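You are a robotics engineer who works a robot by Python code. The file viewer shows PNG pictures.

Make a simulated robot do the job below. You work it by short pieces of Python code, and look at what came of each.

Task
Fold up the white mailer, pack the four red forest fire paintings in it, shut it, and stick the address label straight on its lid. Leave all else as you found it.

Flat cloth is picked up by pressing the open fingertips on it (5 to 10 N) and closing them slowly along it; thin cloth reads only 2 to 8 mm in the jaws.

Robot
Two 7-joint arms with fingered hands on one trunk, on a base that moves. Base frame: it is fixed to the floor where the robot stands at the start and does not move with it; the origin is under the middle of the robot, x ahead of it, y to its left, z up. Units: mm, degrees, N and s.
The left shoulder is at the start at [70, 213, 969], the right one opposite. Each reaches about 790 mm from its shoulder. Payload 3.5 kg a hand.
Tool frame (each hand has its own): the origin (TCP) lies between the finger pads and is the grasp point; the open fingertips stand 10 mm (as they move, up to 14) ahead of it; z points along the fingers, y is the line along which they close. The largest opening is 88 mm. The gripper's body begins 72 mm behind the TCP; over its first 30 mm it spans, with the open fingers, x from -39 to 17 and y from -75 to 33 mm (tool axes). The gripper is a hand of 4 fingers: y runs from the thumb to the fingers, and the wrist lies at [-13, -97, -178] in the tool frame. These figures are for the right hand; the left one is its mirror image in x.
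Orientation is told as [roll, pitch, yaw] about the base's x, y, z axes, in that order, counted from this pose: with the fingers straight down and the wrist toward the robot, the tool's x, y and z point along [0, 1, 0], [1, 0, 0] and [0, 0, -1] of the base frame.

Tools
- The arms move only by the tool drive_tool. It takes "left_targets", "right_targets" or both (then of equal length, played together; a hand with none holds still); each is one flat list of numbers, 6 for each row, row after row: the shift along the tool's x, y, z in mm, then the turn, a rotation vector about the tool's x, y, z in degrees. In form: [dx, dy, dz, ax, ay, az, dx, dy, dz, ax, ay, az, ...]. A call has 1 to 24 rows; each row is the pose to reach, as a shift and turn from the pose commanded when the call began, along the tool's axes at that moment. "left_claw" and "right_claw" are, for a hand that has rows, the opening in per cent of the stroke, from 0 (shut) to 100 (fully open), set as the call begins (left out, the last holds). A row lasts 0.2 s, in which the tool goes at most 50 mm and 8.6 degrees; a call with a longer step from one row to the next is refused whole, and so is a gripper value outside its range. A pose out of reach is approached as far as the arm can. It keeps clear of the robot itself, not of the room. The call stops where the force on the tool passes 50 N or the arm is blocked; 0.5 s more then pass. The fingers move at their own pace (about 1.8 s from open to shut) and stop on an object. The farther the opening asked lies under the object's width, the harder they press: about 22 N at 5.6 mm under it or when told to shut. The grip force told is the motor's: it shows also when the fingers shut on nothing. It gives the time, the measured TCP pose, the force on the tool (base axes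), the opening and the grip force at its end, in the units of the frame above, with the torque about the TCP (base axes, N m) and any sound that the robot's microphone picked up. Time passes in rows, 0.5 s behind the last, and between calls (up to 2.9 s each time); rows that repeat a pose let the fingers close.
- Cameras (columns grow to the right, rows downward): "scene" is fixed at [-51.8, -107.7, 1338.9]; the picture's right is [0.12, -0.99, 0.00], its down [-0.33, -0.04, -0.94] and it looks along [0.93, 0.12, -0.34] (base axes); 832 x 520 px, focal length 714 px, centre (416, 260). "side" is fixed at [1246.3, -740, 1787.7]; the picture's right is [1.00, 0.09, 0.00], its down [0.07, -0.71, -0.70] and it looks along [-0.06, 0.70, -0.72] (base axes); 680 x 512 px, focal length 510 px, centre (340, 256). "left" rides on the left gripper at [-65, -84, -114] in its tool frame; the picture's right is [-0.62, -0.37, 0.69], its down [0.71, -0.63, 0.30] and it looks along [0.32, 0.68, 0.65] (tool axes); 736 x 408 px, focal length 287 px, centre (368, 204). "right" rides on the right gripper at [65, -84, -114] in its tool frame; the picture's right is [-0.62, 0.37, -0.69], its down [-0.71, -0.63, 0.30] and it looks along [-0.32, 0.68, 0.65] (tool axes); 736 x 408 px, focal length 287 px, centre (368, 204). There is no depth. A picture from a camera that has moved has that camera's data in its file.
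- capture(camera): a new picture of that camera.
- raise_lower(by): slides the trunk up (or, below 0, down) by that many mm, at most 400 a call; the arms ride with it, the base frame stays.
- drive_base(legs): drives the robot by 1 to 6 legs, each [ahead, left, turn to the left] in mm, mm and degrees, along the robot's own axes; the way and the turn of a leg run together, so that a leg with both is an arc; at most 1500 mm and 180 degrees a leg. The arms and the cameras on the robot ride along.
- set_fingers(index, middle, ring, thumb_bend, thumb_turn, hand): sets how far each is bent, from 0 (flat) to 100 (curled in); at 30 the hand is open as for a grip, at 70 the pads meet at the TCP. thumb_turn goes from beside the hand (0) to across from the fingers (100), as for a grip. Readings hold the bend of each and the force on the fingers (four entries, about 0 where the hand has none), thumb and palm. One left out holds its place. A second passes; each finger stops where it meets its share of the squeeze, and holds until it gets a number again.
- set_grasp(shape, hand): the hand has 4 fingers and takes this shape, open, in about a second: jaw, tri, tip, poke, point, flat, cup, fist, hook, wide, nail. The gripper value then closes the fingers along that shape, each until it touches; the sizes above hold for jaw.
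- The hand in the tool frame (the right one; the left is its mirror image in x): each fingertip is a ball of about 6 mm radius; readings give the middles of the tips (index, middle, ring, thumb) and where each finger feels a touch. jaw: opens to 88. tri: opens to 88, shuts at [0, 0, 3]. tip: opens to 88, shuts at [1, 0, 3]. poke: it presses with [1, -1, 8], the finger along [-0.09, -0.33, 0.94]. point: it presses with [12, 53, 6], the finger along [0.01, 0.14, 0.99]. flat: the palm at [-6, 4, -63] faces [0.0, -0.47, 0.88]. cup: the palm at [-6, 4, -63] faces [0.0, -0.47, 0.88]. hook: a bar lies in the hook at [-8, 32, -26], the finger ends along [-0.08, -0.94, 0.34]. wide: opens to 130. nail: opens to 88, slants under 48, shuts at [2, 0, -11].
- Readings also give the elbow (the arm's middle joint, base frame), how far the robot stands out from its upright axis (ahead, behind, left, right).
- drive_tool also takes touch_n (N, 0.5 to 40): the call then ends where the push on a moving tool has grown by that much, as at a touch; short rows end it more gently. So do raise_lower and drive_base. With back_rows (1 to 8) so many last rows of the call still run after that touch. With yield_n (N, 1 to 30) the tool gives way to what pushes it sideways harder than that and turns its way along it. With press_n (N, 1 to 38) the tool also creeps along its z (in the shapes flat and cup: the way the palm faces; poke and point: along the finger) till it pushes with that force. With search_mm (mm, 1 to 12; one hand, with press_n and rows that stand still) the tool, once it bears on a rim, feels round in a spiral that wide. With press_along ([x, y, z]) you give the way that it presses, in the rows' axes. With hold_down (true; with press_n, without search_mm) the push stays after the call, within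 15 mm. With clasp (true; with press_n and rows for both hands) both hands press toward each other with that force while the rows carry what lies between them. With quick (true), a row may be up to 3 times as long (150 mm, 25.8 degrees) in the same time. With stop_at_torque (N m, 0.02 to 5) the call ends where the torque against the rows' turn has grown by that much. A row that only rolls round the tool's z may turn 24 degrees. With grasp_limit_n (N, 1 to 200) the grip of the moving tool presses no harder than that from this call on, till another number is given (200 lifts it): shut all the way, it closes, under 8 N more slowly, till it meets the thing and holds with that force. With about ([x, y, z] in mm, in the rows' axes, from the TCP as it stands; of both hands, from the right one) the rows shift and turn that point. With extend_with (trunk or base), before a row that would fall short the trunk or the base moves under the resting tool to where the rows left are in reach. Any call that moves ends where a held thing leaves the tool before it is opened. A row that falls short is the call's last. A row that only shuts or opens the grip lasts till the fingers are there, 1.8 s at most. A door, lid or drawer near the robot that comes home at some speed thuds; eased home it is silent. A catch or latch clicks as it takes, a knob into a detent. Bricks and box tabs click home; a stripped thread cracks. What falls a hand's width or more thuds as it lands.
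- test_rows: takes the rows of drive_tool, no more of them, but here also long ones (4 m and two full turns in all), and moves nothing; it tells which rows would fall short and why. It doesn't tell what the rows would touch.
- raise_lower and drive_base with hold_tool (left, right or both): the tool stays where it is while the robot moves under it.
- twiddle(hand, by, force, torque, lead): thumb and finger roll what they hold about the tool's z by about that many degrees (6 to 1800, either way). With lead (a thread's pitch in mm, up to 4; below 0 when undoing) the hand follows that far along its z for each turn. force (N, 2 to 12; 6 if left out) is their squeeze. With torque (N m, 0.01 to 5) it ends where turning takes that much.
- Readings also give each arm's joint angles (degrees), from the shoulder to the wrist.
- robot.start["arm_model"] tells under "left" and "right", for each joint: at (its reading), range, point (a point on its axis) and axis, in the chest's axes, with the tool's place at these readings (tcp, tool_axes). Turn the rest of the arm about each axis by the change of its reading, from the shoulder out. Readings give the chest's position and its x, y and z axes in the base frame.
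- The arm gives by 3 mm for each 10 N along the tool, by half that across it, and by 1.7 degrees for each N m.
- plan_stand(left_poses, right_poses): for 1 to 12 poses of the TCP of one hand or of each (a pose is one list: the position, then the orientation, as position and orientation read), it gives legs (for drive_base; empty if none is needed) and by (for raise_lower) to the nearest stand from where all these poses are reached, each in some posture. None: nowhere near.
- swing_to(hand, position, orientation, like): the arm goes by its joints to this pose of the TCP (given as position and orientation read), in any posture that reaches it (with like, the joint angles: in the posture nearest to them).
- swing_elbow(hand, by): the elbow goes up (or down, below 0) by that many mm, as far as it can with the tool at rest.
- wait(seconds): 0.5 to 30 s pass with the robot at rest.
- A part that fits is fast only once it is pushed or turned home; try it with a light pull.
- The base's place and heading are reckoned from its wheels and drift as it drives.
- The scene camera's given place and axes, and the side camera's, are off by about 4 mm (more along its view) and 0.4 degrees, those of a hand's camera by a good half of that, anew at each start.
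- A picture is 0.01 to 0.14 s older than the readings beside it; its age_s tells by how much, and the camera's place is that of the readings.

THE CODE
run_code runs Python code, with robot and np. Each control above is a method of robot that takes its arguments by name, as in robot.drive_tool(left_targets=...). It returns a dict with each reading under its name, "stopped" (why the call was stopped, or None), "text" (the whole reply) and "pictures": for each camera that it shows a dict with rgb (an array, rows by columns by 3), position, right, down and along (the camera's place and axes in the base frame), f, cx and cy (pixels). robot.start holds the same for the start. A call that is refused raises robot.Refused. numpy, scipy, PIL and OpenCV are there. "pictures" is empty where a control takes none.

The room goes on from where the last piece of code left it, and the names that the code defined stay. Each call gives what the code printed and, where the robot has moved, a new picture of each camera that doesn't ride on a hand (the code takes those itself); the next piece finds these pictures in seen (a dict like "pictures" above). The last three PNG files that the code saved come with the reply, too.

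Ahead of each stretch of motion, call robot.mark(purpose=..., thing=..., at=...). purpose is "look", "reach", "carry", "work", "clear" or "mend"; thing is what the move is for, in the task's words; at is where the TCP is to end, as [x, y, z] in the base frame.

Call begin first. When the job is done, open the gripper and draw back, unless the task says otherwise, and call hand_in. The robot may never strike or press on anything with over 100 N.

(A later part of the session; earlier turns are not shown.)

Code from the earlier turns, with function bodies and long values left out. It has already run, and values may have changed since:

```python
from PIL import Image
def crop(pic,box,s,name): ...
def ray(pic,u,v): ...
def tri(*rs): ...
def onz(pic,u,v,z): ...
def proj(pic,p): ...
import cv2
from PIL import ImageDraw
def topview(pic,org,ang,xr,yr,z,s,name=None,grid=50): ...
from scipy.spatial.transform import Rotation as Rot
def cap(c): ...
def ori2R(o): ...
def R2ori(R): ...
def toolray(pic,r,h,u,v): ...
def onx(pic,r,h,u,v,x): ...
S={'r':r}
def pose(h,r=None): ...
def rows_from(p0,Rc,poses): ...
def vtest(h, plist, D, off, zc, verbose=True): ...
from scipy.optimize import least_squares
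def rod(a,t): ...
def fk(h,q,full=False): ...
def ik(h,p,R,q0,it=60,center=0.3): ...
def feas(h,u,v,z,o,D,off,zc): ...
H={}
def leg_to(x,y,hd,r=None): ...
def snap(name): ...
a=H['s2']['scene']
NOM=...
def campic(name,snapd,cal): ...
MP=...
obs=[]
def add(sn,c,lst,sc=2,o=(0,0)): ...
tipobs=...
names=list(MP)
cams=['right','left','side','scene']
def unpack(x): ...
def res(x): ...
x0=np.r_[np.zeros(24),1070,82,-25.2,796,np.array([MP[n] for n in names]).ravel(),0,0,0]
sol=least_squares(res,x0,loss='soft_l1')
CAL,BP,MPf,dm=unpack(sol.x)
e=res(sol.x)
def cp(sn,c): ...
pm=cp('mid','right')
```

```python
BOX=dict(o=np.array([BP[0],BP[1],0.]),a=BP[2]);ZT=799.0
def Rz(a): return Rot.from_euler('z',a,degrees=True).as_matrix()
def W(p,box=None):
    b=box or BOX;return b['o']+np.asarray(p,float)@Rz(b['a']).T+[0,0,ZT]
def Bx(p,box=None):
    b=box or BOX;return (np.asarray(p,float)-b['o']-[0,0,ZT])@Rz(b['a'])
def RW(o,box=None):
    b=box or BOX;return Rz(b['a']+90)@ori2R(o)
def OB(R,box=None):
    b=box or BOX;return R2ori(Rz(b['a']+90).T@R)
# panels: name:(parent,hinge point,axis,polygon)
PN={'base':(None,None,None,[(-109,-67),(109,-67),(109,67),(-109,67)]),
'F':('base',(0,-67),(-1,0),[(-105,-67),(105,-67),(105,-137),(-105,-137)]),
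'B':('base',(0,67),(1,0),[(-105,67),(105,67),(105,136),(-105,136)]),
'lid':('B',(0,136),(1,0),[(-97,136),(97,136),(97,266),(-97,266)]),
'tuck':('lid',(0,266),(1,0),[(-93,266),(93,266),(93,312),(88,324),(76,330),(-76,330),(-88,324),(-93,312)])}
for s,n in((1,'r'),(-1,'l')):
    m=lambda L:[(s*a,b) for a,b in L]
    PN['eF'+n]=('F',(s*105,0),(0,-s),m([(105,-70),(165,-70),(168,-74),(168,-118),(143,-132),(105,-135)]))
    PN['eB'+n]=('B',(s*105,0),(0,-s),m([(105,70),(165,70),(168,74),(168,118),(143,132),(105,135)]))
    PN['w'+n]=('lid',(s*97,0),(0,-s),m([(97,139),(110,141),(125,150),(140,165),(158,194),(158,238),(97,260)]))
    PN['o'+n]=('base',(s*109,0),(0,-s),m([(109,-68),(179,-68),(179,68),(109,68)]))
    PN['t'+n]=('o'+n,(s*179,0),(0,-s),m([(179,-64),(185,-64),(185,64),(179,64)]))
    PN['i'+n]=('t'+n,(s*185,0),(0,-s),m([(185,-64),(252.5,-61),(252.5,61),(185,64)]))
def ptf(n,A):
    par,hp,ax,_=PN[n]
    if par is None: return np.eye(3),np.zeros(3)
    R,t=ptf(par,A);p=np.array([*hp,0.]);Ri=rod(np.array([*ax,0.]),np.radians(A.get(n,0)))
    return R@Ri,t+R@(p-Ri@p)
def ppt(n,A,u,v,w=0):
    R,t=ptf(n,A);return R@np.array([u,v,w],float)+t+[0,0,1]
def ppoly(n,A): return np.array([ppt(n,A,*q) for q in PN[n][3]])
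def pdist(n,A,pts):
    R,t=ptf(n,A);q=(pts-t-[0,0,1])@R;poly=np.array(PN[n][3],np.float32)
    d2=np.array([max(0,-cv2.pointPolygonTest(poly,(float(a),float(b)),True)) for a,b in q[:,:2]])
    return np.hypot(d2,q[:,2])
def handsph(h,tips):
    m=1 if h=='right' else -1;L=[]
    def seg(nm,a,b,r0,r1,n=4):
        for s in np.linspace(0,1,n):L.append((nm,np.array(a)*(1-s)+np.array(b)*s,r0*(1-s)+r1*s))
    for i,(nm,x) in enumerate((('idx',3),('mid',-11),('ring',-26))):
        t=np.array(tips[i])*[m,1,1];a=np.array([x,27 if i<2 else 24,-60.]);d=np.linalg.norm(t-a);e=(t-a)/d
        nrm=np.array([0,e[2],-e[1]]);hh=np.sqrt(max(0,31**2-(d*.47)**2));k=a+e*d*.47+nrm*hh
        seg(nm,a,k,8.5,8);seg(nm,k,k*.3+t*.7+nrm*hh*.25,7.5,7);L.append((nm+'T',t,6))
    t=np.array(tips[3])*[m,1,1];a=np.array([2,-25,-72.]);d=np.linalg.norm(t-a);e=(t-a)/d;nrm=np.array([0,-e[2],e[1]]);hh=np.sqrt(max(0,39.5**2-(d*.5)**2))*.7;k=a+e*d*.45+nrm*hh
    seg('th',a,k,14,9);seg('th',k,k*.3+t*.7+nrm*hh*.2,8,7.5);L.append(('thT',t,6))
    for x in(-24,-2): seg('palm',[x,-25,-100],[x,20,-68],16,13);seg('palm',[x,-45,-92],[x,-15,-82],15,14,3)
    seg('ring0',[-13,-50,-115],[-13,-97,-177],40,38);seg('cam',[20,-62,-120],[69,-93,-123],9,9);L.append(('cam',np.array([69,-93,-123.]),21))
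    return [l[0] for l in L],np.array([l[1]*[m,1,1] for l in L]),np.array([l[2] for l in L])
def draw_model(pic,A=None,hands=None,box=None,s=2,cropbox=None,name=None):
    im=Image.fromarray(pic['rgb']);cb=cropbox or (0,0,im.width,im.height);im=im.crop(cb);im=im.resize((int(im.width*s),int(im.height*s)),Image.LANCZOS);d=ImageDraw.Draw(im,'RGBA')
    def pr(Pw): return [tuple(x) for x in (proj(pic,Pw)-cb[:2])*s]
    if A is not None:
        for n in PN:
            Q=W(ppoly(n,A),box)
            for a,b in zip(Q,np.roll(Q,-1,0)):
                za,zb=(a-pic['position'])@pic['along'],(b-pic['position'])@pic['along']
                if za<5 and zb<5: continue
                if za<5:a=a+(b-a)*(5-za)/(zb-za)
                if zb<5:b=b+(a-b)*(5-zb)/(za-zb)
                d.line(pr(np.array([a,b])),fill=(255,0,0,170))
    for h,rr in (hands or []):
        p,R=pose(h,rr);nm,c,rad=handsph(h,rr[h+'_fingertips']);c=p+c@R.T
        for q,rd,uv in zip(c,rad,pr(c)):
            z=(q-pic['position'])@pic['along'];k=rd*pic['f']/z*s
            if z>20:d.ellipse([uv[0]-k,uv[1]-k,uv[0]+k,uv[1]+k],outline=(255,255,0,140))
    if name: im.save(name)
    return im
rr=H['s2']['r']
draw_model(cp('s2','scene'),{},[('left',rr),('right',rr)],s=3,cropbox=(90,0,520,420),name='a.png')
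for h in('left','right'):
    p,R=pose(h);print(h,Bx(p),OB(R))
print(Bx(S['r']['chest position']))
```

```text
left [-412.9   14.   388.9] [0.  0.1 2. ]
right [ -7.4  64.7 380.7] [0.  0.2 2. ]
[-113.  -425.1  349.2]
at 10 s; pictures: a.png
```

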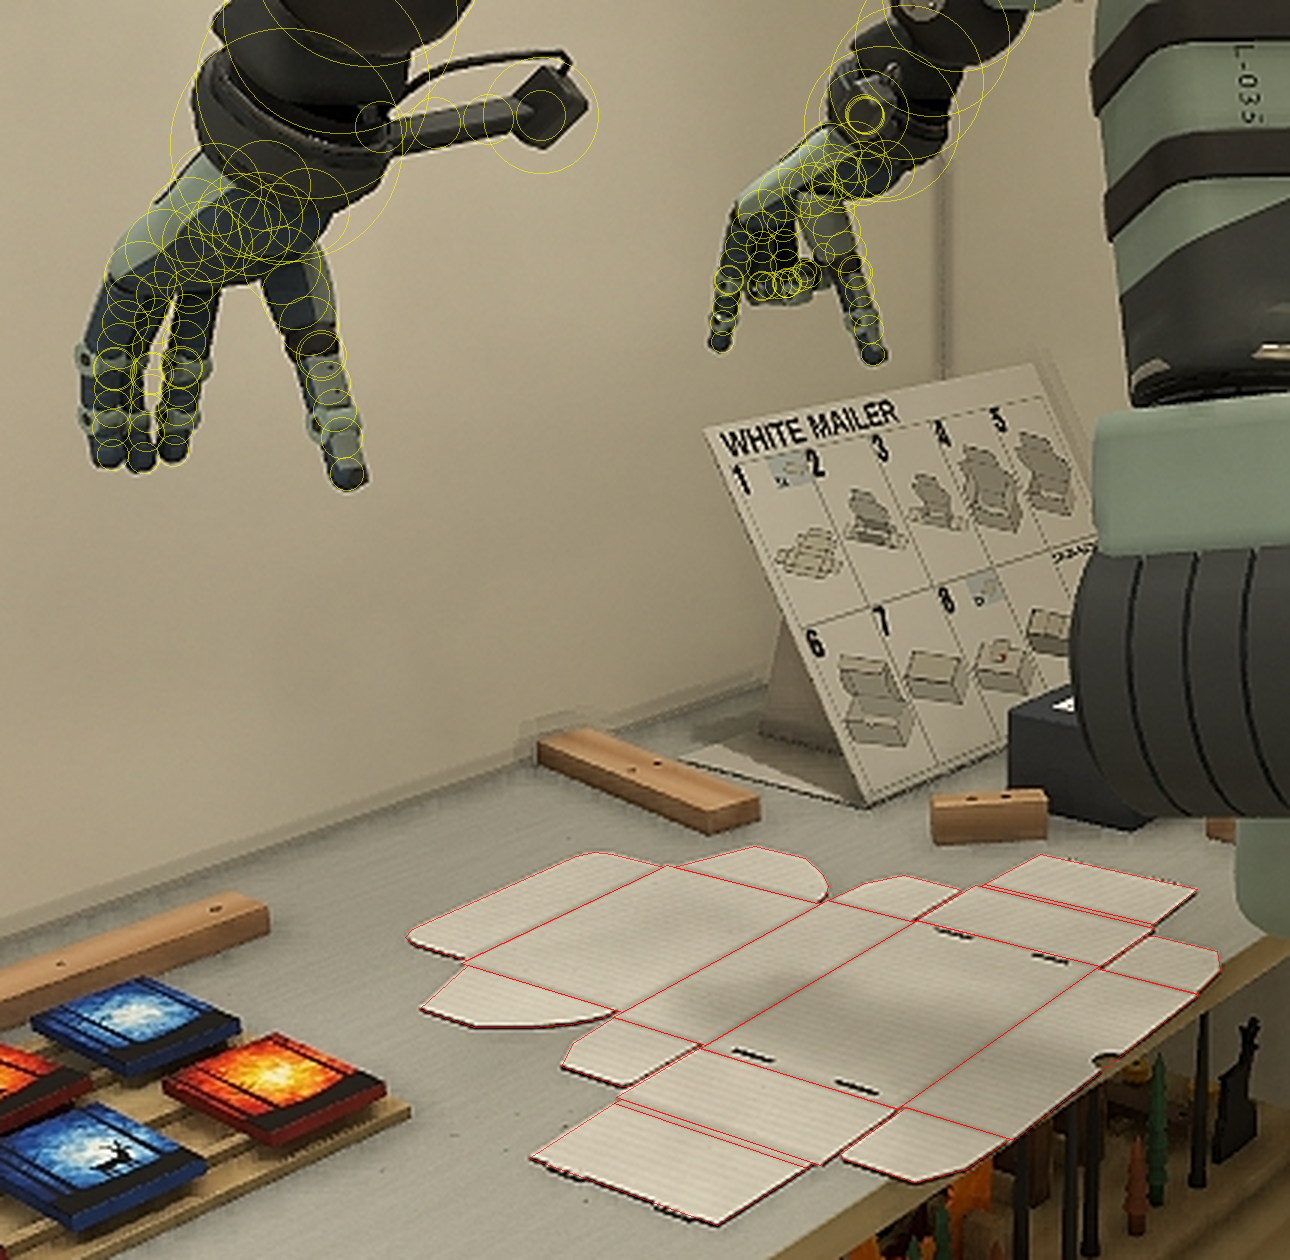

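```python
from scipy.interpolate import PchipInterpolator
from scipy.spatial.transform import Slerp
def tipof(h,i): return np.array(S['r'][h+'_fingertips'][i],float)
def TP(p,o,ref=(0,0,0),box=None):
    R=RW(o,box) if len(np.shape(o))==1 else o
    return W(p,box)-R@np.array(ref,float),R
def path(h,wps,vmax=45,wmax=8,n=None,start=None,ref=(0,0,0),ease=True):
    ref=np.array(ref,float);ps=[start or pose(h)]+list(wps)
    X=np.array([p+R@ref for p,R in ps]);Rs=Rot.from_matrix([R for p,R in ps])
    dl=np.maximum(np.maximum(np.linalg.norm(np.diff(X,axis=0),axis=1),np.linalg.norm(np.diff([p for p,R in ps],axis=0),axis=1))/vmax,np.degrees((Rs[:-1].inv()*Rs[1:]).magnitude())/wmax)+1e-3
    s=np.r_[0,np.cumsum(dl)];f=PchipInterpolator(s,X);sl=Slerp(s,Rs)
    N=n or max(1,int(np.ceil(s[-1]*1.03))+(1 if ease and s[-1]>2 else 0))
    while True:
        w=np.ones(N)
        if ease and N>3:w[0]=w[-1]=.55
        t=np.minimum(np.cumsum(w)/w.sum()*s[-1],s[-1]);RR=sl(t).as_matrix()
        out=[(f(ti)-R@ref,R) for ti,R in zip(t,RR)]
        al=[ps[0]]+out
        ok=all(np.linalg.norm(a[0]-b[0])<49 and np.degrees(Rot.from_matrix(a[1].T@b[1]).magnitude())<8.5 for a,b in zip(al,al[1:]))
        if ok or n: return out
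        N+=1
def clear(h,pl,A,tips=None,skip=(),box=None,table=True):
    nm,c,rad=handsph(h,tips if tips is not None else S['r'][h+'_fingertips']);out=[]
    for k,(p,R) in enumerate(pl):
        Ak=A[k] if isinstance(A,list) else A
        q=Bx(p+c@R.T,box);best=(999,'','')
        keep=np.array([n not in skip for n in nm])
        for n in PN:
            d=np.where(keep,pdist(n,Ak,q)-rad-1,999);i=d.argmin()
            if d[i]<best[0]:best=(round(d[i]),nm[i],n)
        if table:
            qb=Bx(p+c@R.T,BOX0);d=np.where(keep,np.hypot(np.maximum(qb[:,2],0),np.maximum(0,-116-.074*qb[:,0]-qb[:,1]))-rad,999);i=d.argmin()
            if d[i]<best[0]:best=(round(d[i]),nm[i],'table')
        out.append(best)
    return out
BOX0=dict(BOX)
def hh(pl,pr_,tl=None,tr=None):
    nl,cl,rl=handsph('left',tl or S['r']['left_fingertips']);nr,cr,rr_=handsph('right',tr or S['r']['right_fingertips']);out=[]
    for k in range(max(len(pl),len(pr_))):
        a=pl[min(k,len(pl)-1)];b=pr_[min(k,len(pr_)-1)]
        d=np.linalg.norm((a[0]+cl@a[1].T)[:,None]-(b[0]+cr@b[1].T)[None],axis=2)-rl[:,None]-rr_[None];i,j=np.unravel_index(d.argmin(),d.shape);out.append((round(d[i,j]),nl[i],nr[j]))
    return out
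def args(left=None,right=None):
    a={}
    for h,pl in(('left',left),('right',right)):
        if pl: a[h+'_targets']=rows_from(*pose(h),pl)
    return a
def test(left=None,right=None):
    t=robot.test_rows(**args(left,right));print('\n'.join(l for l in t['text'].split('\n') if 'fingertips at' not in l))
def show(r=None,hs=('left','right')):
    r=r or S['r'];print('t',r['clock'],'stopped',r['stopped'],{k:v for k,v in r.items() if 'sound' in k or 'heard' in k})
    for h in hs:
        p,R=pose(h,r);t=np.array(r[h+'_fingertips'])
        print(h,'tcp',Bx(p),'ori',OB(R),'F',np.array(r[h+'_contact_force'])@Rz(BOX['a']),'w',r[h+'_width'],'ff',r[h+'_finger forces'],'\n   idx',Bx(p+R@t[0]),'th',Bx(p+R@t[3]),'q',np.round(r[h+'_joint angles']).astype(int))
    known=set(robot.start.keys());ex={k:v for k,v in r.items() if k not in known}
    if ex:print(ex)
def drive(left=None,right=None,quiet=False,**kw):
    if left and right:
        n=max(len(left),len(right));left=left+[left[-1]]*(n-len(left));right=right+[right[-1]]*(n-len(right))
    r=robot.drive_tool(**args(left,right),**kw);S['r']=r
    if not quiet:show(r,[h for h,x in(('left',left),('right',right)) if x])
    return r
robot.mark(purpose="reach",thing="white mailer",at=list(W([-60,10,10])))
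r=robot.set_grasp(shape='poke',hand='left');S['r']=r
print(r['left_fingertips'])
li=tipof('left',0);rt=tipof('right',3)
pL=path('left',[TP([-130,0,130],(0,0,-45),li),TP([-60,10,25],(0,0,-70),li)],ref=li)
pR=path('right',[TP([50,-140,150],(0,-35,25),rt),TP([35,-160,30],(0,-58,38),rt),TP([30,-152,-22],(0,-62,40),rt)],ref=rt)
print(len(pL),len(pR));n=max(len(pL),len(pR))
pL=path('left',[TP([-130,0,130],(0,0,-45),li),TP([-60,10,25],(0,0,-70),li)],ref=li,n=n)
pR=path('right',[TP([50,-140,150],(0,-35,25),rt),TP([35,-160,30],(0,-58,38),rt),TP([30,-152,-22],(0,-62,40),rt)],ref=rt,n=n)
test(pL,pR);print(clear('right',pR,{}));print(hh(pL,pR))
for a in(90,110,120,130,140):print(a,clear('left',[TP([-60,10,8],(0,0,-70),li)],{'F':a},skip=('idxT','idx')))
```

```text
[[-0.6, 3.3, 3.4], [8.5, -1.7, -37.7], [21.1, -6.0, -40.8], [-9.6, 0.8, -32.3]]
13 13
left hand would fall short: row 1, 2, 3, 4, 5, 6, 7, 8, 9, 10, 11, 12, 13 (row 1: the arm would meet the robot's body; short by 15.0 mm and 2.0 degrees; another posture of the arm reaches the last pose; with extend_with the robot looks for a place from which the rows are in reach)
right hand would fall short: row 4, 5, 6, 7, 8, 9, 10, 11, 12, 13 (row 4: joint 4 at its end (1 is at the shoulder); short by 39.0 mm and 6.0 degrees; another posture of the arm reaches the last pose; with extend_with the robot looks for a place from which the rows are in reach)
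[(354, 'thT', 'base'), (322, 'thT', 'base'), (289, 'thT', 'F'), (256, 'thT', 'F'), (224, 'thT', 'F'), (191, 'thT', 'F'), (159, 'thT', 'F'), (126, 'thT', 'F'), (96, 'thT', 'F'), (66, 'thT', 'F'), (36, 'thT', 'F'), (13, 'thT', 'F'), (19, 'th', 'F')]
[(223, 'cam', 'cam'), (213, 'cam', 'cam'), (209, 'cam', 'cam'), (209, 'cam', 'cam'), (213, 'cam', 'cam'), (218, 'cam', 'cam'), (197, 'thT', 'idxT'), (172, 'thT', 'idxT'), (151, 'thT', 'idxT'), (137, 'thT', 'idxT'), (132, 'thT', 'idxT'), (125, 'thT', 'idxT'), (119, 'thT', 'idxT')]
90 [(31, 'mid', 'base')]
110 [(27, 'th', 'F')]
120 [(16, 'th', 'F')]
130 [(6, 'th', 'F')]
140 [(0, 'th', 'F')]
at 11 s; pictures: scene, side
```

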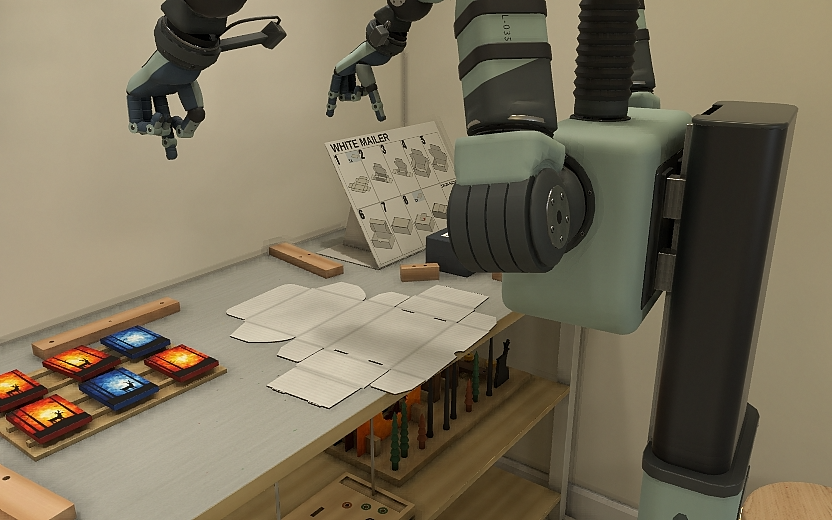

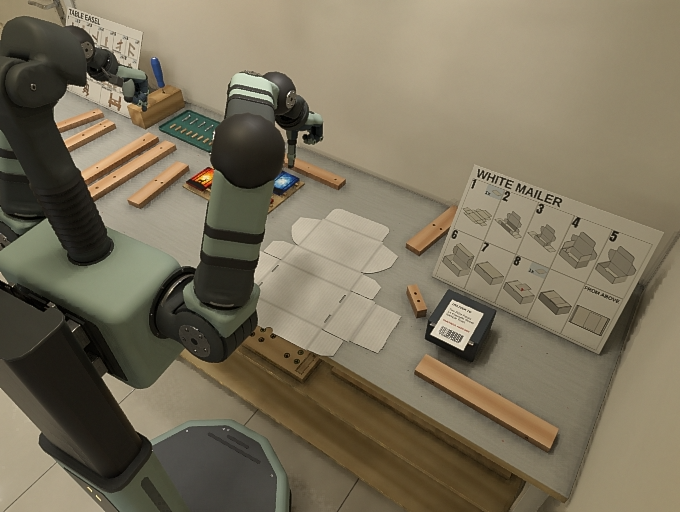

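```python
def tst(h,pl):
    t=robot.test_rows(**{h+'_targets':rows_from(*pose(h),pl)});return t['text'].split('\n')[0][:230]
for w in ([([-400,30,280],(0,0,0)),([-220,30,130],(0,0,-35))],[([-390,60,300],(0,0,-15)),([-220,40,130],(0,0,-45))],[([-410,20,200],(0,0,0)),([-220,30,100],(0,0,-35))]):
    pL=path('left',[TP(p,o,li) for p,o in w]+[TP([-60,15,25],(0,0,-70),li)],ref=li);print(len(pL),tst('left',pL))
for w in ([([60,0,200],(0,0,30)),([50,-100,70],(0,-30,45))],[([80,-20,180],(0,-10,40)),([60,-120,60],(0,-40,55))],[([40,0,160],(0,0,20)),([40,-110,40],(0,-20,35))]):
  for e in((0,-62,40),(0,-55,60),(0,-45,45)):
    pR=path('right',[TP(p,o,rt) for p,o in w]+[TP([32,-152,10],e,rt),TP([30,-152,-22],e,rt)],ref=rt);print(len(pR),e,tst('right',pR))
```

```text
14 every row is in reach
14 every row is in reach
16 every row is in reach
15 (0, -62, 40) right hand would fall short: row 8, 9, 10, 11, 12, 13, 14 (row 8: joint 4 at its end (1 is at the shoulder); short by 6.0 mm and 1.0 degrees; another posture of the arm reaches the last pose; with extend_with the robot looks for a
15 (0, -55, 60) right hand would fall short: row 9, 10, 11, 12 (row 9: joint 4 at its end (1 is at the shoulder); short by 31.0 mm and 6.0 degrees; another posture of the arm reaches the last pose; with extend_with the robot looks for a place fro
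13 (0, -45, 45) right hand would fall short: row 9, 10, 11, 12, 13 (row 9: joint 4 at its end (1 is at the shoulder); short by 30.0 mm and 6.0 degrees; another posture of the arm reaches the last pose; with extend_with the robot looks for a place
15 (0, -62, 40) every row is in reach
14 (0, -55, 60) every row is in reach
13 (0, -45, 45) every row is in reach
17 (0, -62, 40) right hand would fall short: row 9, 10, 11, 12, 13, 14, 15, 16 (row 9: joint 4 at its end (1 is at the shoulder); short by 12.0 mm and 2.0 degrees; another posture of the arm reaches the last pose; with extend_with the robot looks
17 (0, -55, 60) right hand would fall short: row 9, 10, 11, 12, 13, 14 (row 9: joint 4 at its end (1 is at the shoulder); short by 16.0 mm and 2.0 degrees; another posture of the arm reaches the last pose; with extend_with the robot looks for a p
15 (0, -45, 45) right hand would fall short: row 9, 10, 11, 12, 13, 14 (row 9: joint 4 at its end (1 is at the shoulder); short by 9.0 mm and 1.0 degrees; another posture of the arm reaches the last pose; with extend_with the robot looks for a pl
at 11 s; pictures: scene, side
```

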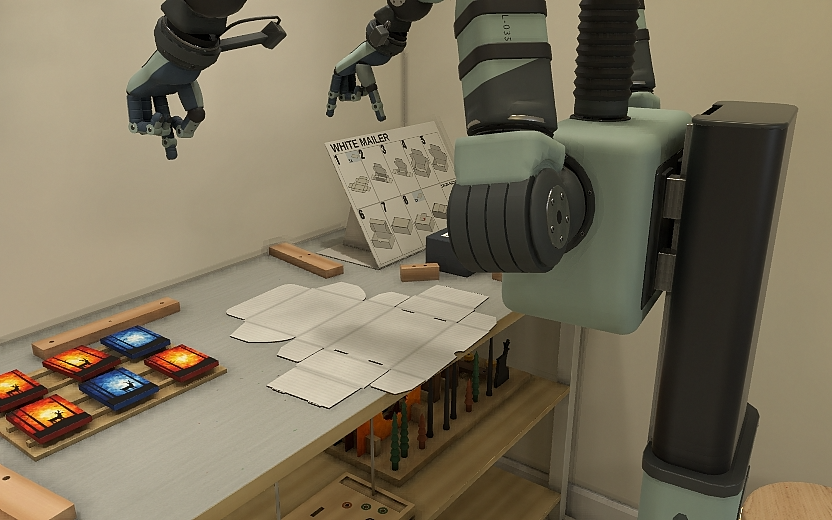

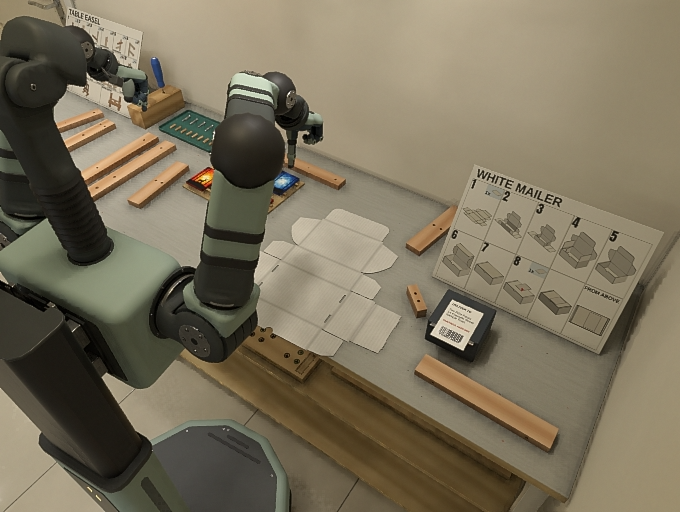

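```python
e=(0,-58,48)
wL=[TP([-400,30,280],(0,0,0),li),TP([-220,30,130],(0,0,-35),li),TP([-60,18,22],(0,0,-70),li)]
wR=[TP([80,-20,180],(0,-10,40),rt),TP([60,-120,60],(0,-40,52),rt),TP([38,-156,8],e,rt),TP([30,-150,-20],e,rt)]
pL=path('left',wL,ref=li,n=15);pR=path('right',wR,ref=rt,n=15)
def arcF(a,rad,off=7.5,u=30): return ppt('F',{'F':a},u,-67-rad,-off)
arc=[TP([30,-129,-14],e,rt)]+[TP(arcF(a,60-min(a,60)/60*8),e,rt) for a in (15,35,55,75,95,115,125)]
print(tst('right',pR+arc));print(clear('right',pR,{}));print(hh(pL,pR+arc))
print(clear('right',arc[1:],[{'F':a} for a in (15,35,55,75,95,115,125)],skip=('thT',)))
test(pL,pR)
r=drive(pL,pR)
s=snap('a1');crop(s['right'],(0,0,736,408),2,'a.png');crop(s['left'],(0,0,736,408),2,'b.png')
```

```text
every row is in reach
[(351, 'thT', 'base'), (313, 'thT', 'base'), (277, 'thT', 'base'), (242, 'thT', 'base'), (210, 'thT', 'base'), (180, 'thT', 'base'), (151, 'thT', 'base'), (124, 'thT', 'base'), (99, 'thT', 'F'), (75, 'thT', 'F'), (53, 'thT', 'F'), (34, 'thT', 'F'), (20, 'thT', 'F'), (12, 'thT', 'F'), (15, 'th', 'F')]
[(247, 'cam', 'cam'), (271, 'cam', 'cam'), (290, 'cam', 'cam'), (310, 'cam', 'cam'), (320, 'cam', 'cam'), (322, 'cam', 'cam'), (303, 'idx', 'idx'), (265, 'idx', 'idxT'), (229, 'idx', 'idxT'), (201, 'idx', 'idxT'), (179, 'thT', 'idxT'), (162, 'thT', 'idxT'), (148, 'cam', 'idxT'), (132, 'cam', 'idxT'), (121, 'thT', 'idxT'), (102, 'thT', 'idxT'), (102, 'palm', 'idxT'), (94, 'palm', 'idxT'), (84, 'palm', 'idxT'), (73, 'palm', 'idxT'), (62, 'palm', 'idxT'), (50, 'palm', 'idxT'), (44, 'palm', 'idxT')]
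[(-7, 'th', 'F'), (-5, 'th', 'F'), (0, 'th', 'F'), (3, 'th', 'F'), (7, 'th', 'F'), (9, 'th', 'F'), (9, 'th', 'F')]
every row is in reach
t 15.5 stopped None {}
left tcp [-61.9  16.8  26.1] ori [  0.1   0.1 -69.8] F [-0.5 -1.   0.2] w 0.2 ff [0.0, 0.1, 0.0, 0.1, 0.0, 0.0] 
   idx [-60.4  15.1  23.3] th [-63.1  10.2  60.9] q [118 -12  19 100 -18   4 -52]
right tcp [  12.2 -130.2   24.5] ori [  0.5 -57.9  47.6] F [-0.4  0.6 -0.8] w 87.8 ff [0.0, 0.1, 0.1, 0.0, 0.0, 0.0] 
   idx [  -7.8 -111.8   65. ] th [  30.8 -148.   -19.2] q [ 147  118  -38  122  -26  -31 -152]
{"left joints allow a turn about the tool's z of": [110.0, -50.0], "right joints allow a turn about the tool's z of": [90.0, -30.0]}
at 16 s; pictures: scene, side, a.png, b.png
```

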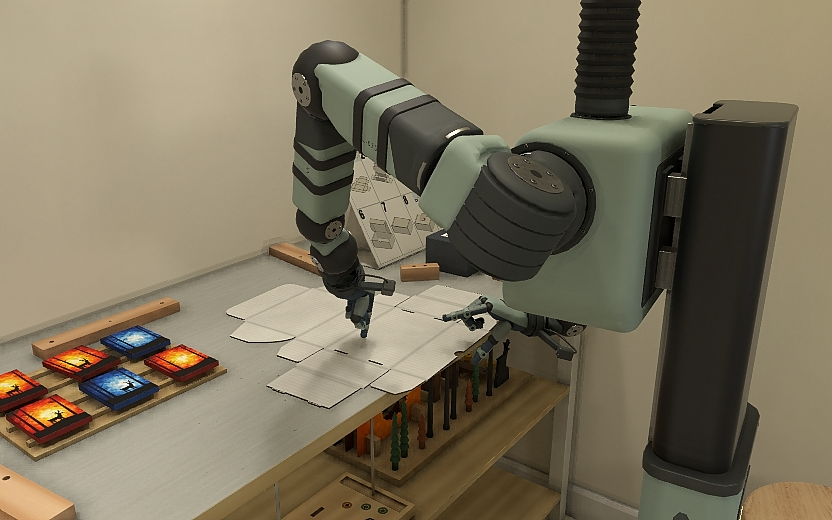

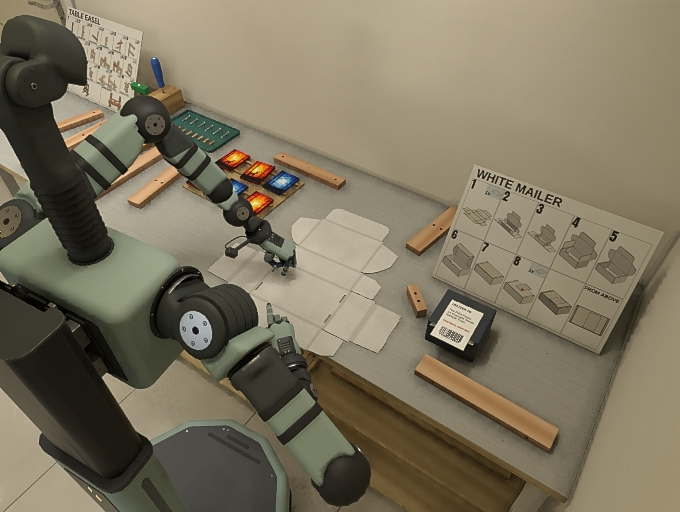

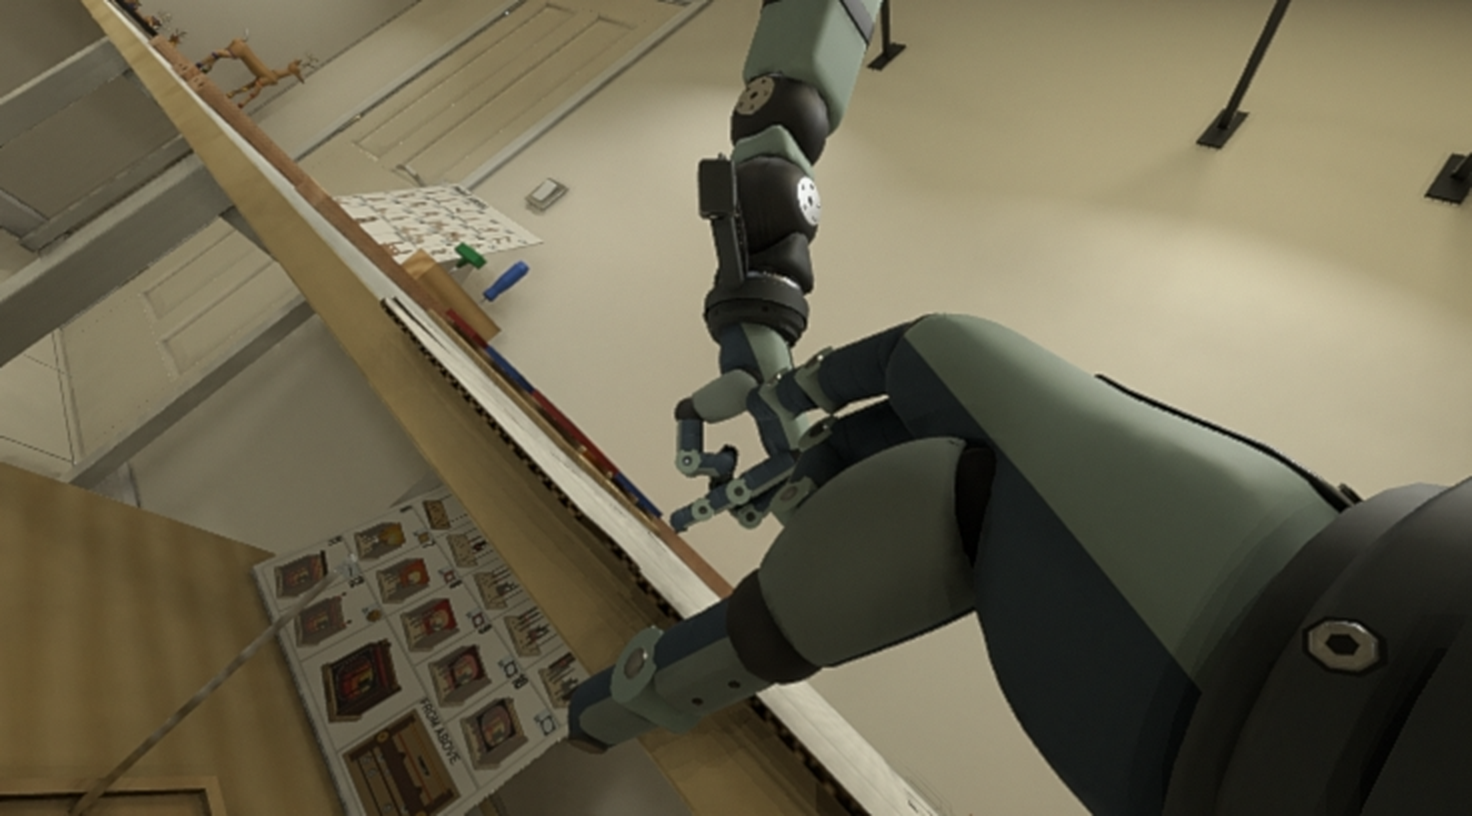

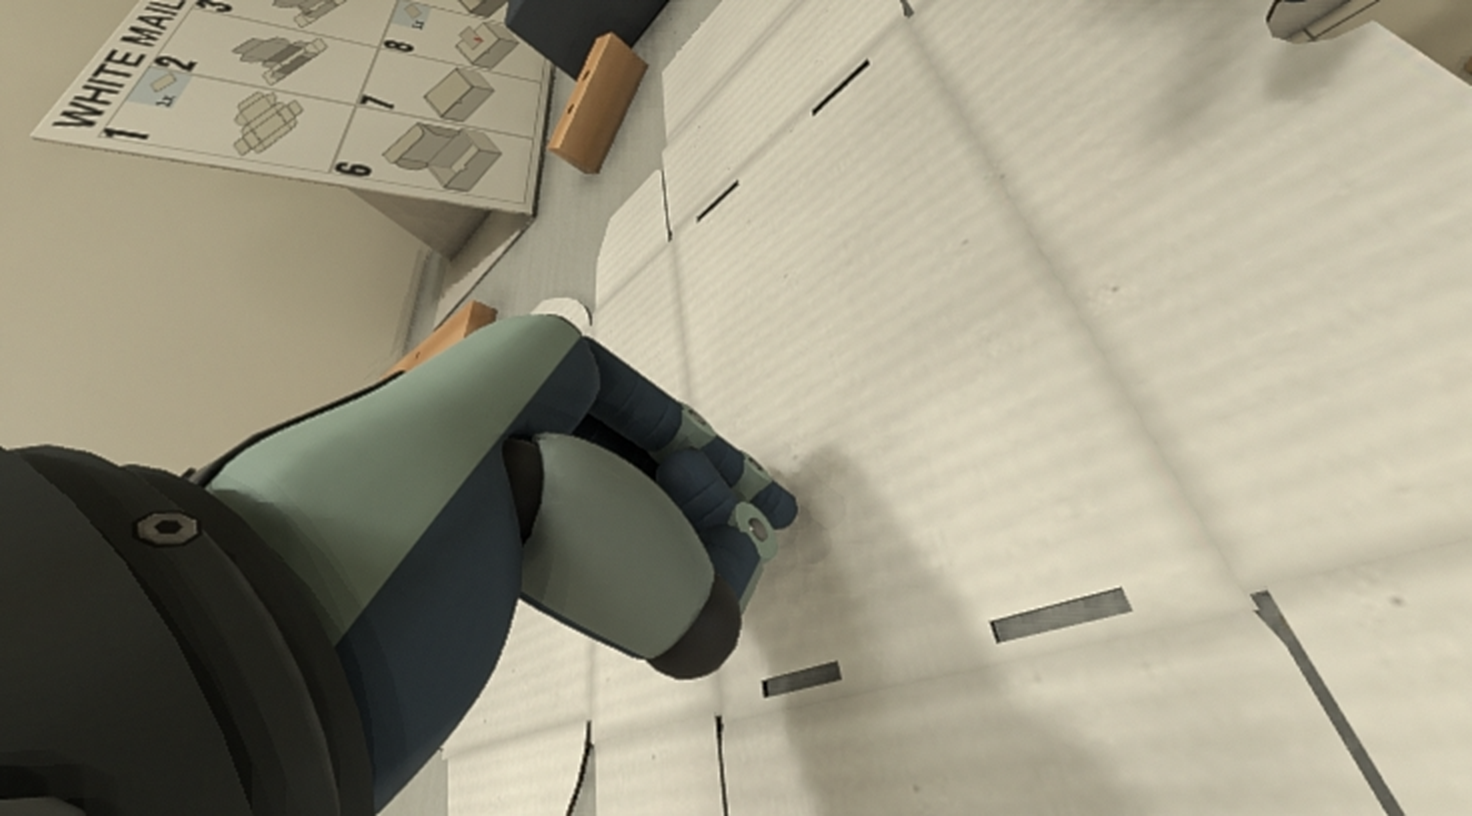

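```python
robot.mark(purpose="work",thing="white mailer",at=list(W([-60,17,10])))
p,R=pose('left')
r=drive(left=[(p+[0,0,-6],R),(p+[0,0,-10],R)]+[(p+[0,0,-10],R)]*4,press_n=12,press_along=[0,0,1],hold_down=True)
print(r['text'])
```

```text
t 17.2 stopped None {}
left tcp [-61.1  20.   11.9] ori [  0.2  -0.4 -69.7] F [ 1.5  0.6 12. ] w 0.2 ff [12.0, 0.0, 0.0, 0.0, 0.0, 0.0] 
   idx [-62.4  17.2  10.1] th [-62.2  13.9  45.8] q [115 -13  18  97 -19   5 -53]
{'left_mean force': [1.68, 0.39, 12.78], 'left_still pressing with': 12, 'left_touch': [[-5.0, 1.8, 8.1], None, None, None], 'right_mean force': [0.44, 0.06, 0.08], "left joints allow a turn about the tool's z of": [100.0, -50.0]}
clock: 17.2
left_position: [1036.5, 98.5, 810.9]
left_orientation: [0.2, -0.4, -7.8]
left_contact_force: [1.6, -0.2, 12.0]
left_mean force: [1.68, 0.39, 12.78]
left_still pressing with: 12
left_torque: [-0.04, -0.02, -0.01]
left_width: 0.2
left_gripper_force: 0.0
left_shape: poke
left_bend: [72.0, 93.0, 95.0, 100.0, 100.0]
left_finger forces: [12.0, 0.0, 0.0, 0.0, 0.0, 0.0]
left_fingertips: [[-2.2, -2.2, 1.8], [7.4, -3.2, -40.0], [20.1, -6.1, -45.2], [-5.2, -2.9, -33.9]]
left_touch: [[-5.0, 1.8, 8.1], -, -, -]
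left_joint angles: [115.2, -12.9, 18.2, 97.4, -18.7, 5.3, -52.7]
left_elbow: [804.6, 94.8, 1244.9]
right_position: [1030.2, -68.9, 823.6]
right_orientation: [0.4, -58.0, 109.5]
right_contact_force: [0.0, -0.2, -0.8]
right_mean force: [0.44, 0.06, 0.08]
right_torque: [0.0, 0.02, 0.03]
right_width: 87.8
right_gripper_force: 0.0
right_shape: nail
right_bend: [31.0, 93.0, 95.0, 30.0, 97.0]
right_finger forces: [0.1, 0.0, 0.0, 0.0, 0.1, 0.0]
right_fingertips: [[-0.2, 48.7, 1.5], [-7.0, -3.2, -39.2], [-21.3, -5.9, -46.2], [0.6, -50.7, 1.4]]
right_joint angles: [147.3, 118.2, -38.5, 121.7, -26.1, -31.0, -152.5]
right_elbow: [1197.2, -469.8, 1005.1]
left joints allow a turn about the tool's z of: [100.0, -50.0]
trunk travel left (down, up): [-712.0, 128.0]
robot x, y, heading: [775.2, -269.0, 64.0]
stands out: [488.0, 265.0, 275.0, 543.0]
chest position: [780.3, -271.2, 1150.9]
chest axes: [[0.4398, 0.8981, -0.0008], [-0.8981, 0.4398, 0.0016], [0.0018, 0.0001, 1.0]]
at 17 s; pictures: scene, side
```

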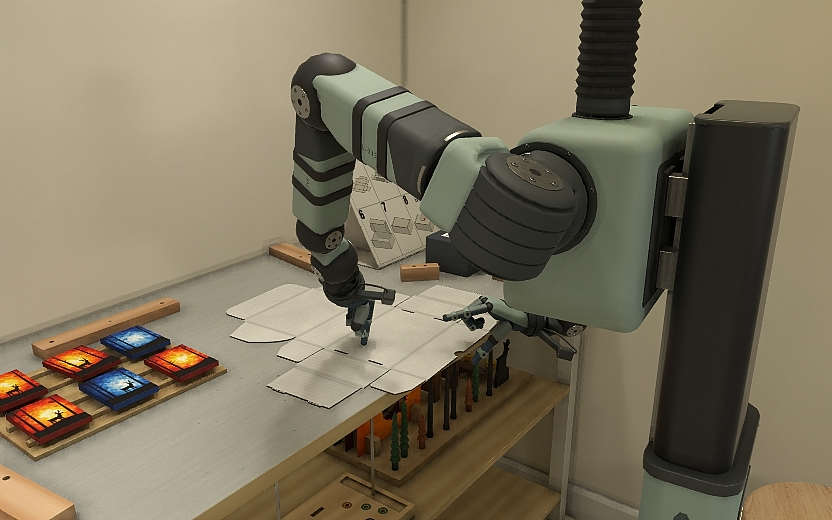

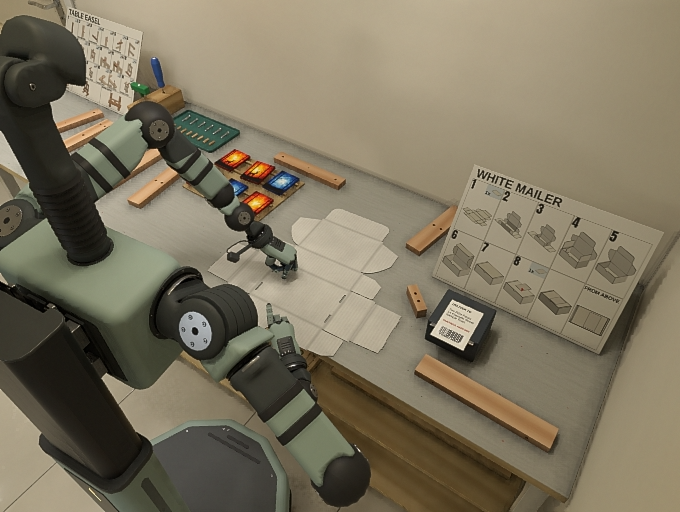

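```python
ZT=800.5
robot.mark(purpose="work",thing="white mailer front wall",at=list(W([12,-20,90])))
arc=[TP([30,-129,-16],e,rt)]+[TP(arcF(a,60-min(a,60)/60*8),e,rt) for a in (10,25,40,55)]
pR=path('right',arc,ref=rt,vmax=14)
r=drive(right=pR)
s=snap('a2')
print(r['right_finger forces'],r.get('right_touch'),r['left_contact_force'])
draw_model(cp('a2','scene'),{'F':55},s=4,cropbox=(230,250,530,430),name='a.png');draw_model(cp('a2','left'),{'F':55},name='b.png')
```

```text
t 19.3 stopped None {}
right tcp [ 11.8 -87.4  81.9] ori [ -0.1 -57.7  48.1] F [ 2.9 -2.6 -1. ] w 83.0 ff [0.0, 0.0, 0.0, 0.0, 4.5, 0.0] 
   idx [ -8.3 -69.  122.3] th [  30.7 -103.6   41.2] q [ 151  112  -33  131  -26  -20 -146]
{'left_still pressing with': 12, 'left_touch': [[-3.9, 4.9, 9.0], None, None, None], 'right_touch': [None, None, None, [-2.9, -42.9, -8.6]], "right joints allow a turn about the tool's z of": [60.0, -40.0]}
[0.0, 0.0, 0.0, 0.0, 4.5, 0.0] [None, None, None, [-2.9, -42.9, -8.6]] [-1.5, 1.8, 9.8]
at 19 s; pictures: scene, side, a.png, b.png
```

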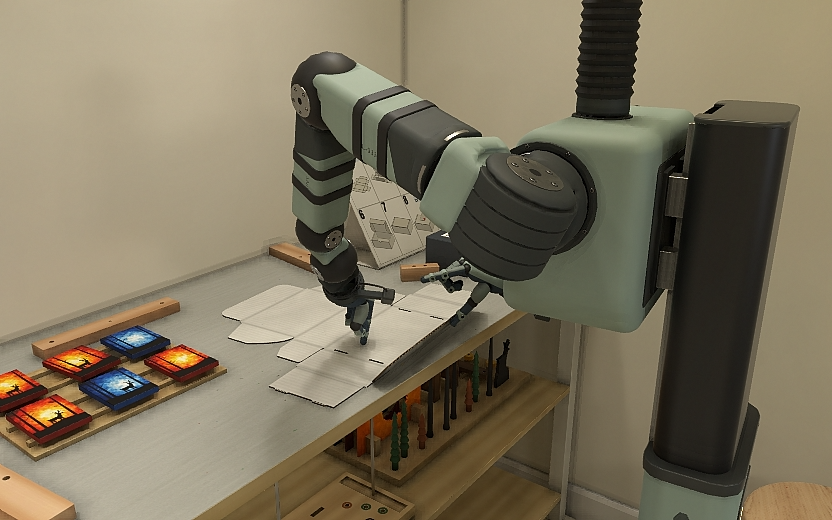

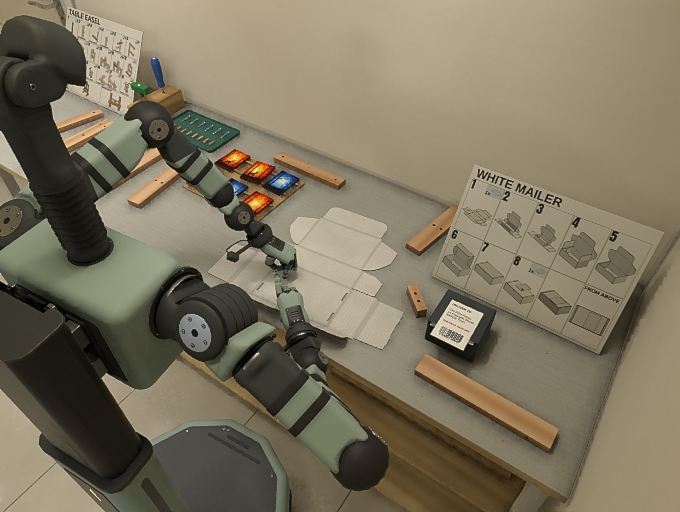

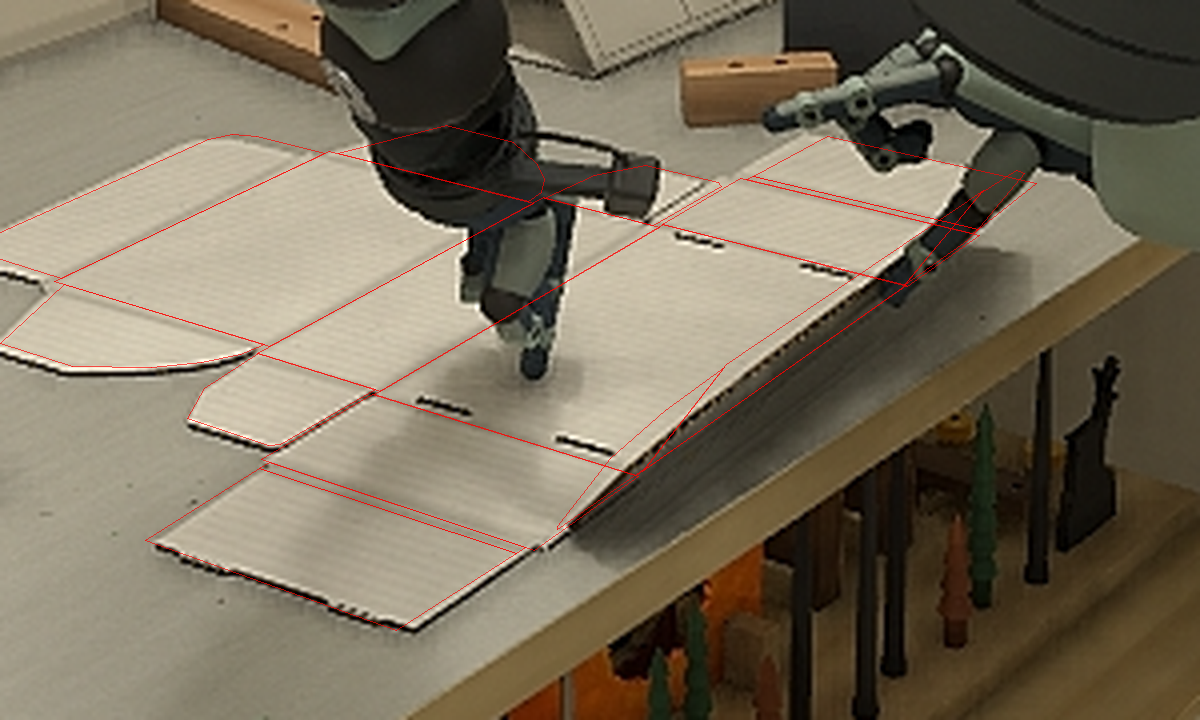

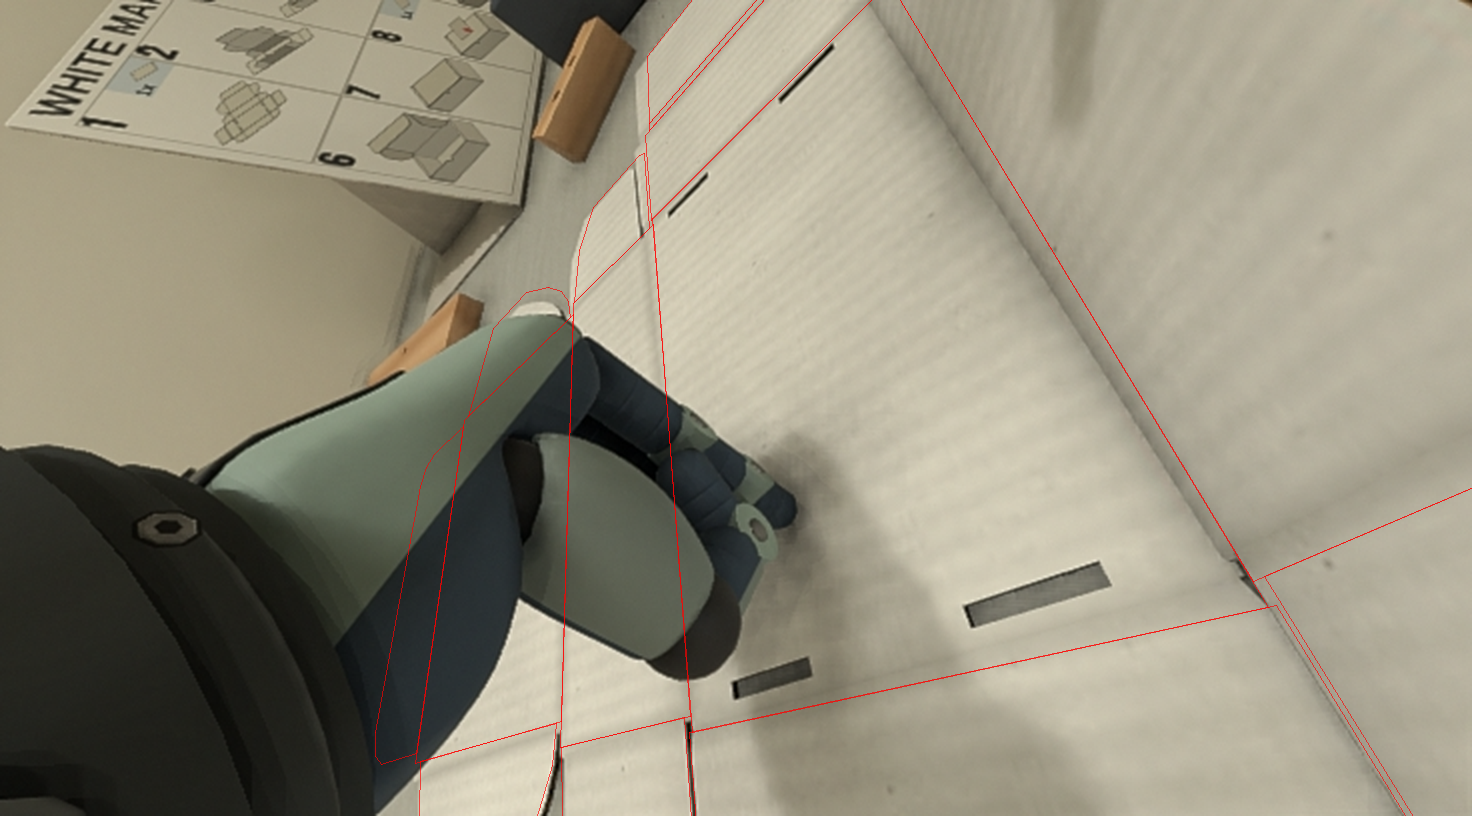

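```python
A={}
def fitbox(obsl,free=(),pose_free=True,commit=True):
    # obsl: (snap,cam,panel,u,v,px,py)
    pcs={(o[0],o[1]):cp(o[0],o[1]) for o in obsl}
    def un(x):
        b=dict(o=BOX['o']+[x[0],x[1],0],a=BOX['a']+x[2]);a=dict(A);a.update({n:x[3+i] for i,n in enumerate(free)});return b,a
    def f(x):
        b,a=un(x);out=[]
        for sn,c,pn,u,v,px,py in obsl: out+=list(proj(pcs[sn,c],W(ppt(pn,a,u,v,1),b))-[px,py])
        return np.r_[out,x[:3]*(0.002 if pose_free else 100),(x[3:]-[A.get(n,0) for n in free])*.002]
    s=least_squares(f,np.r_[0,0,0,[A.get(n,0) for n in free]],loss='soft_l1');b,a=un(s.x)
    print('box in BOX0',Bx(W([0,0,0],b),BOX0),round(b['a']-BOX0['a'],2),{n:round(a[n],1) for n in free},'res',f(s.x)[:2*len(obsl)])
    if commit: BOX.update(b);A.update(a)
def ob(sn,c,lst,sc=2,o=(0,0)): return [(sn,c,pn,u,v,o[0]+x/sc,o[1]+y/sc) for pn,u,v,x,y in lst]
fitbox(ob('a2','left',[('base',-102.5,48.5,734,690),('base',-102.5,21.7,810,666),('base',-102.5,-21.7,968,616),('base',-102.5,-48.5,1106,574),('base',102.5,48.5,670,213),('base',102.5,21.7,707,176),('base',102.5,-21.7,780,99),('base',102.5,-48.5,833,47)]))
p,R=pose('right');u0=Bx(p+R@rt)[0];print(Bx(p+R@rt))
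eb=OB(R)
arc=[TP(arcF(a,51,u=u0),R,rt) for a in (70,85,100,115,125)]
print(clear('left',[pose('left')],{'F':125},skip=('idxT','idx')))
r=drive(right=path('right',arc,ref=rt,vmax=14))
s=snap('a3')
draw_model(cp('a3','scene'),{'F':125},s=4,cropbox=(230,250,530,430),name='a.png');draw_model(cp('a3','left'),{'F':125},name='b.png')
```

```text
box in BOX0 [2.4 3.9 0. ] 2.05 {} res [-0.9  1.  -0.8  0.9  1.2  0.2  0.  -0.3 -1.7 -0.9 -0.8 -2.4 -0.9 -1.6 -1.1 -2.8]
[  24.4 -110.    38.3]
[(21, 'th', 'F')]
t 21.2 stopped None {}
right tcp [  4.7 -26.   91.1] ori [  0.1 -57.6  45.9] F [ 0.3 -4.5  0.4] w 82.0 ff [0.0, 0.0, 0.1, 0.1, 3.9, 0.0] 
   idx [-14.8  -6.8 131.4] th [ 21.3 -43.5  49.1] q [ 161  120  -24  125  -10  -16 -140]
{'left_still pressing with': 12, 'left_touch': [[-4.3, 5.9, 8.8], None, None, None], 'right_touch': [None, None, None, [-3.2, -54.5, 5.8]], "right joints allow a turn about the tool's z of": [80.0, -30.0]}
at 21 s; pictures: scene, side, a.png, b.png
```

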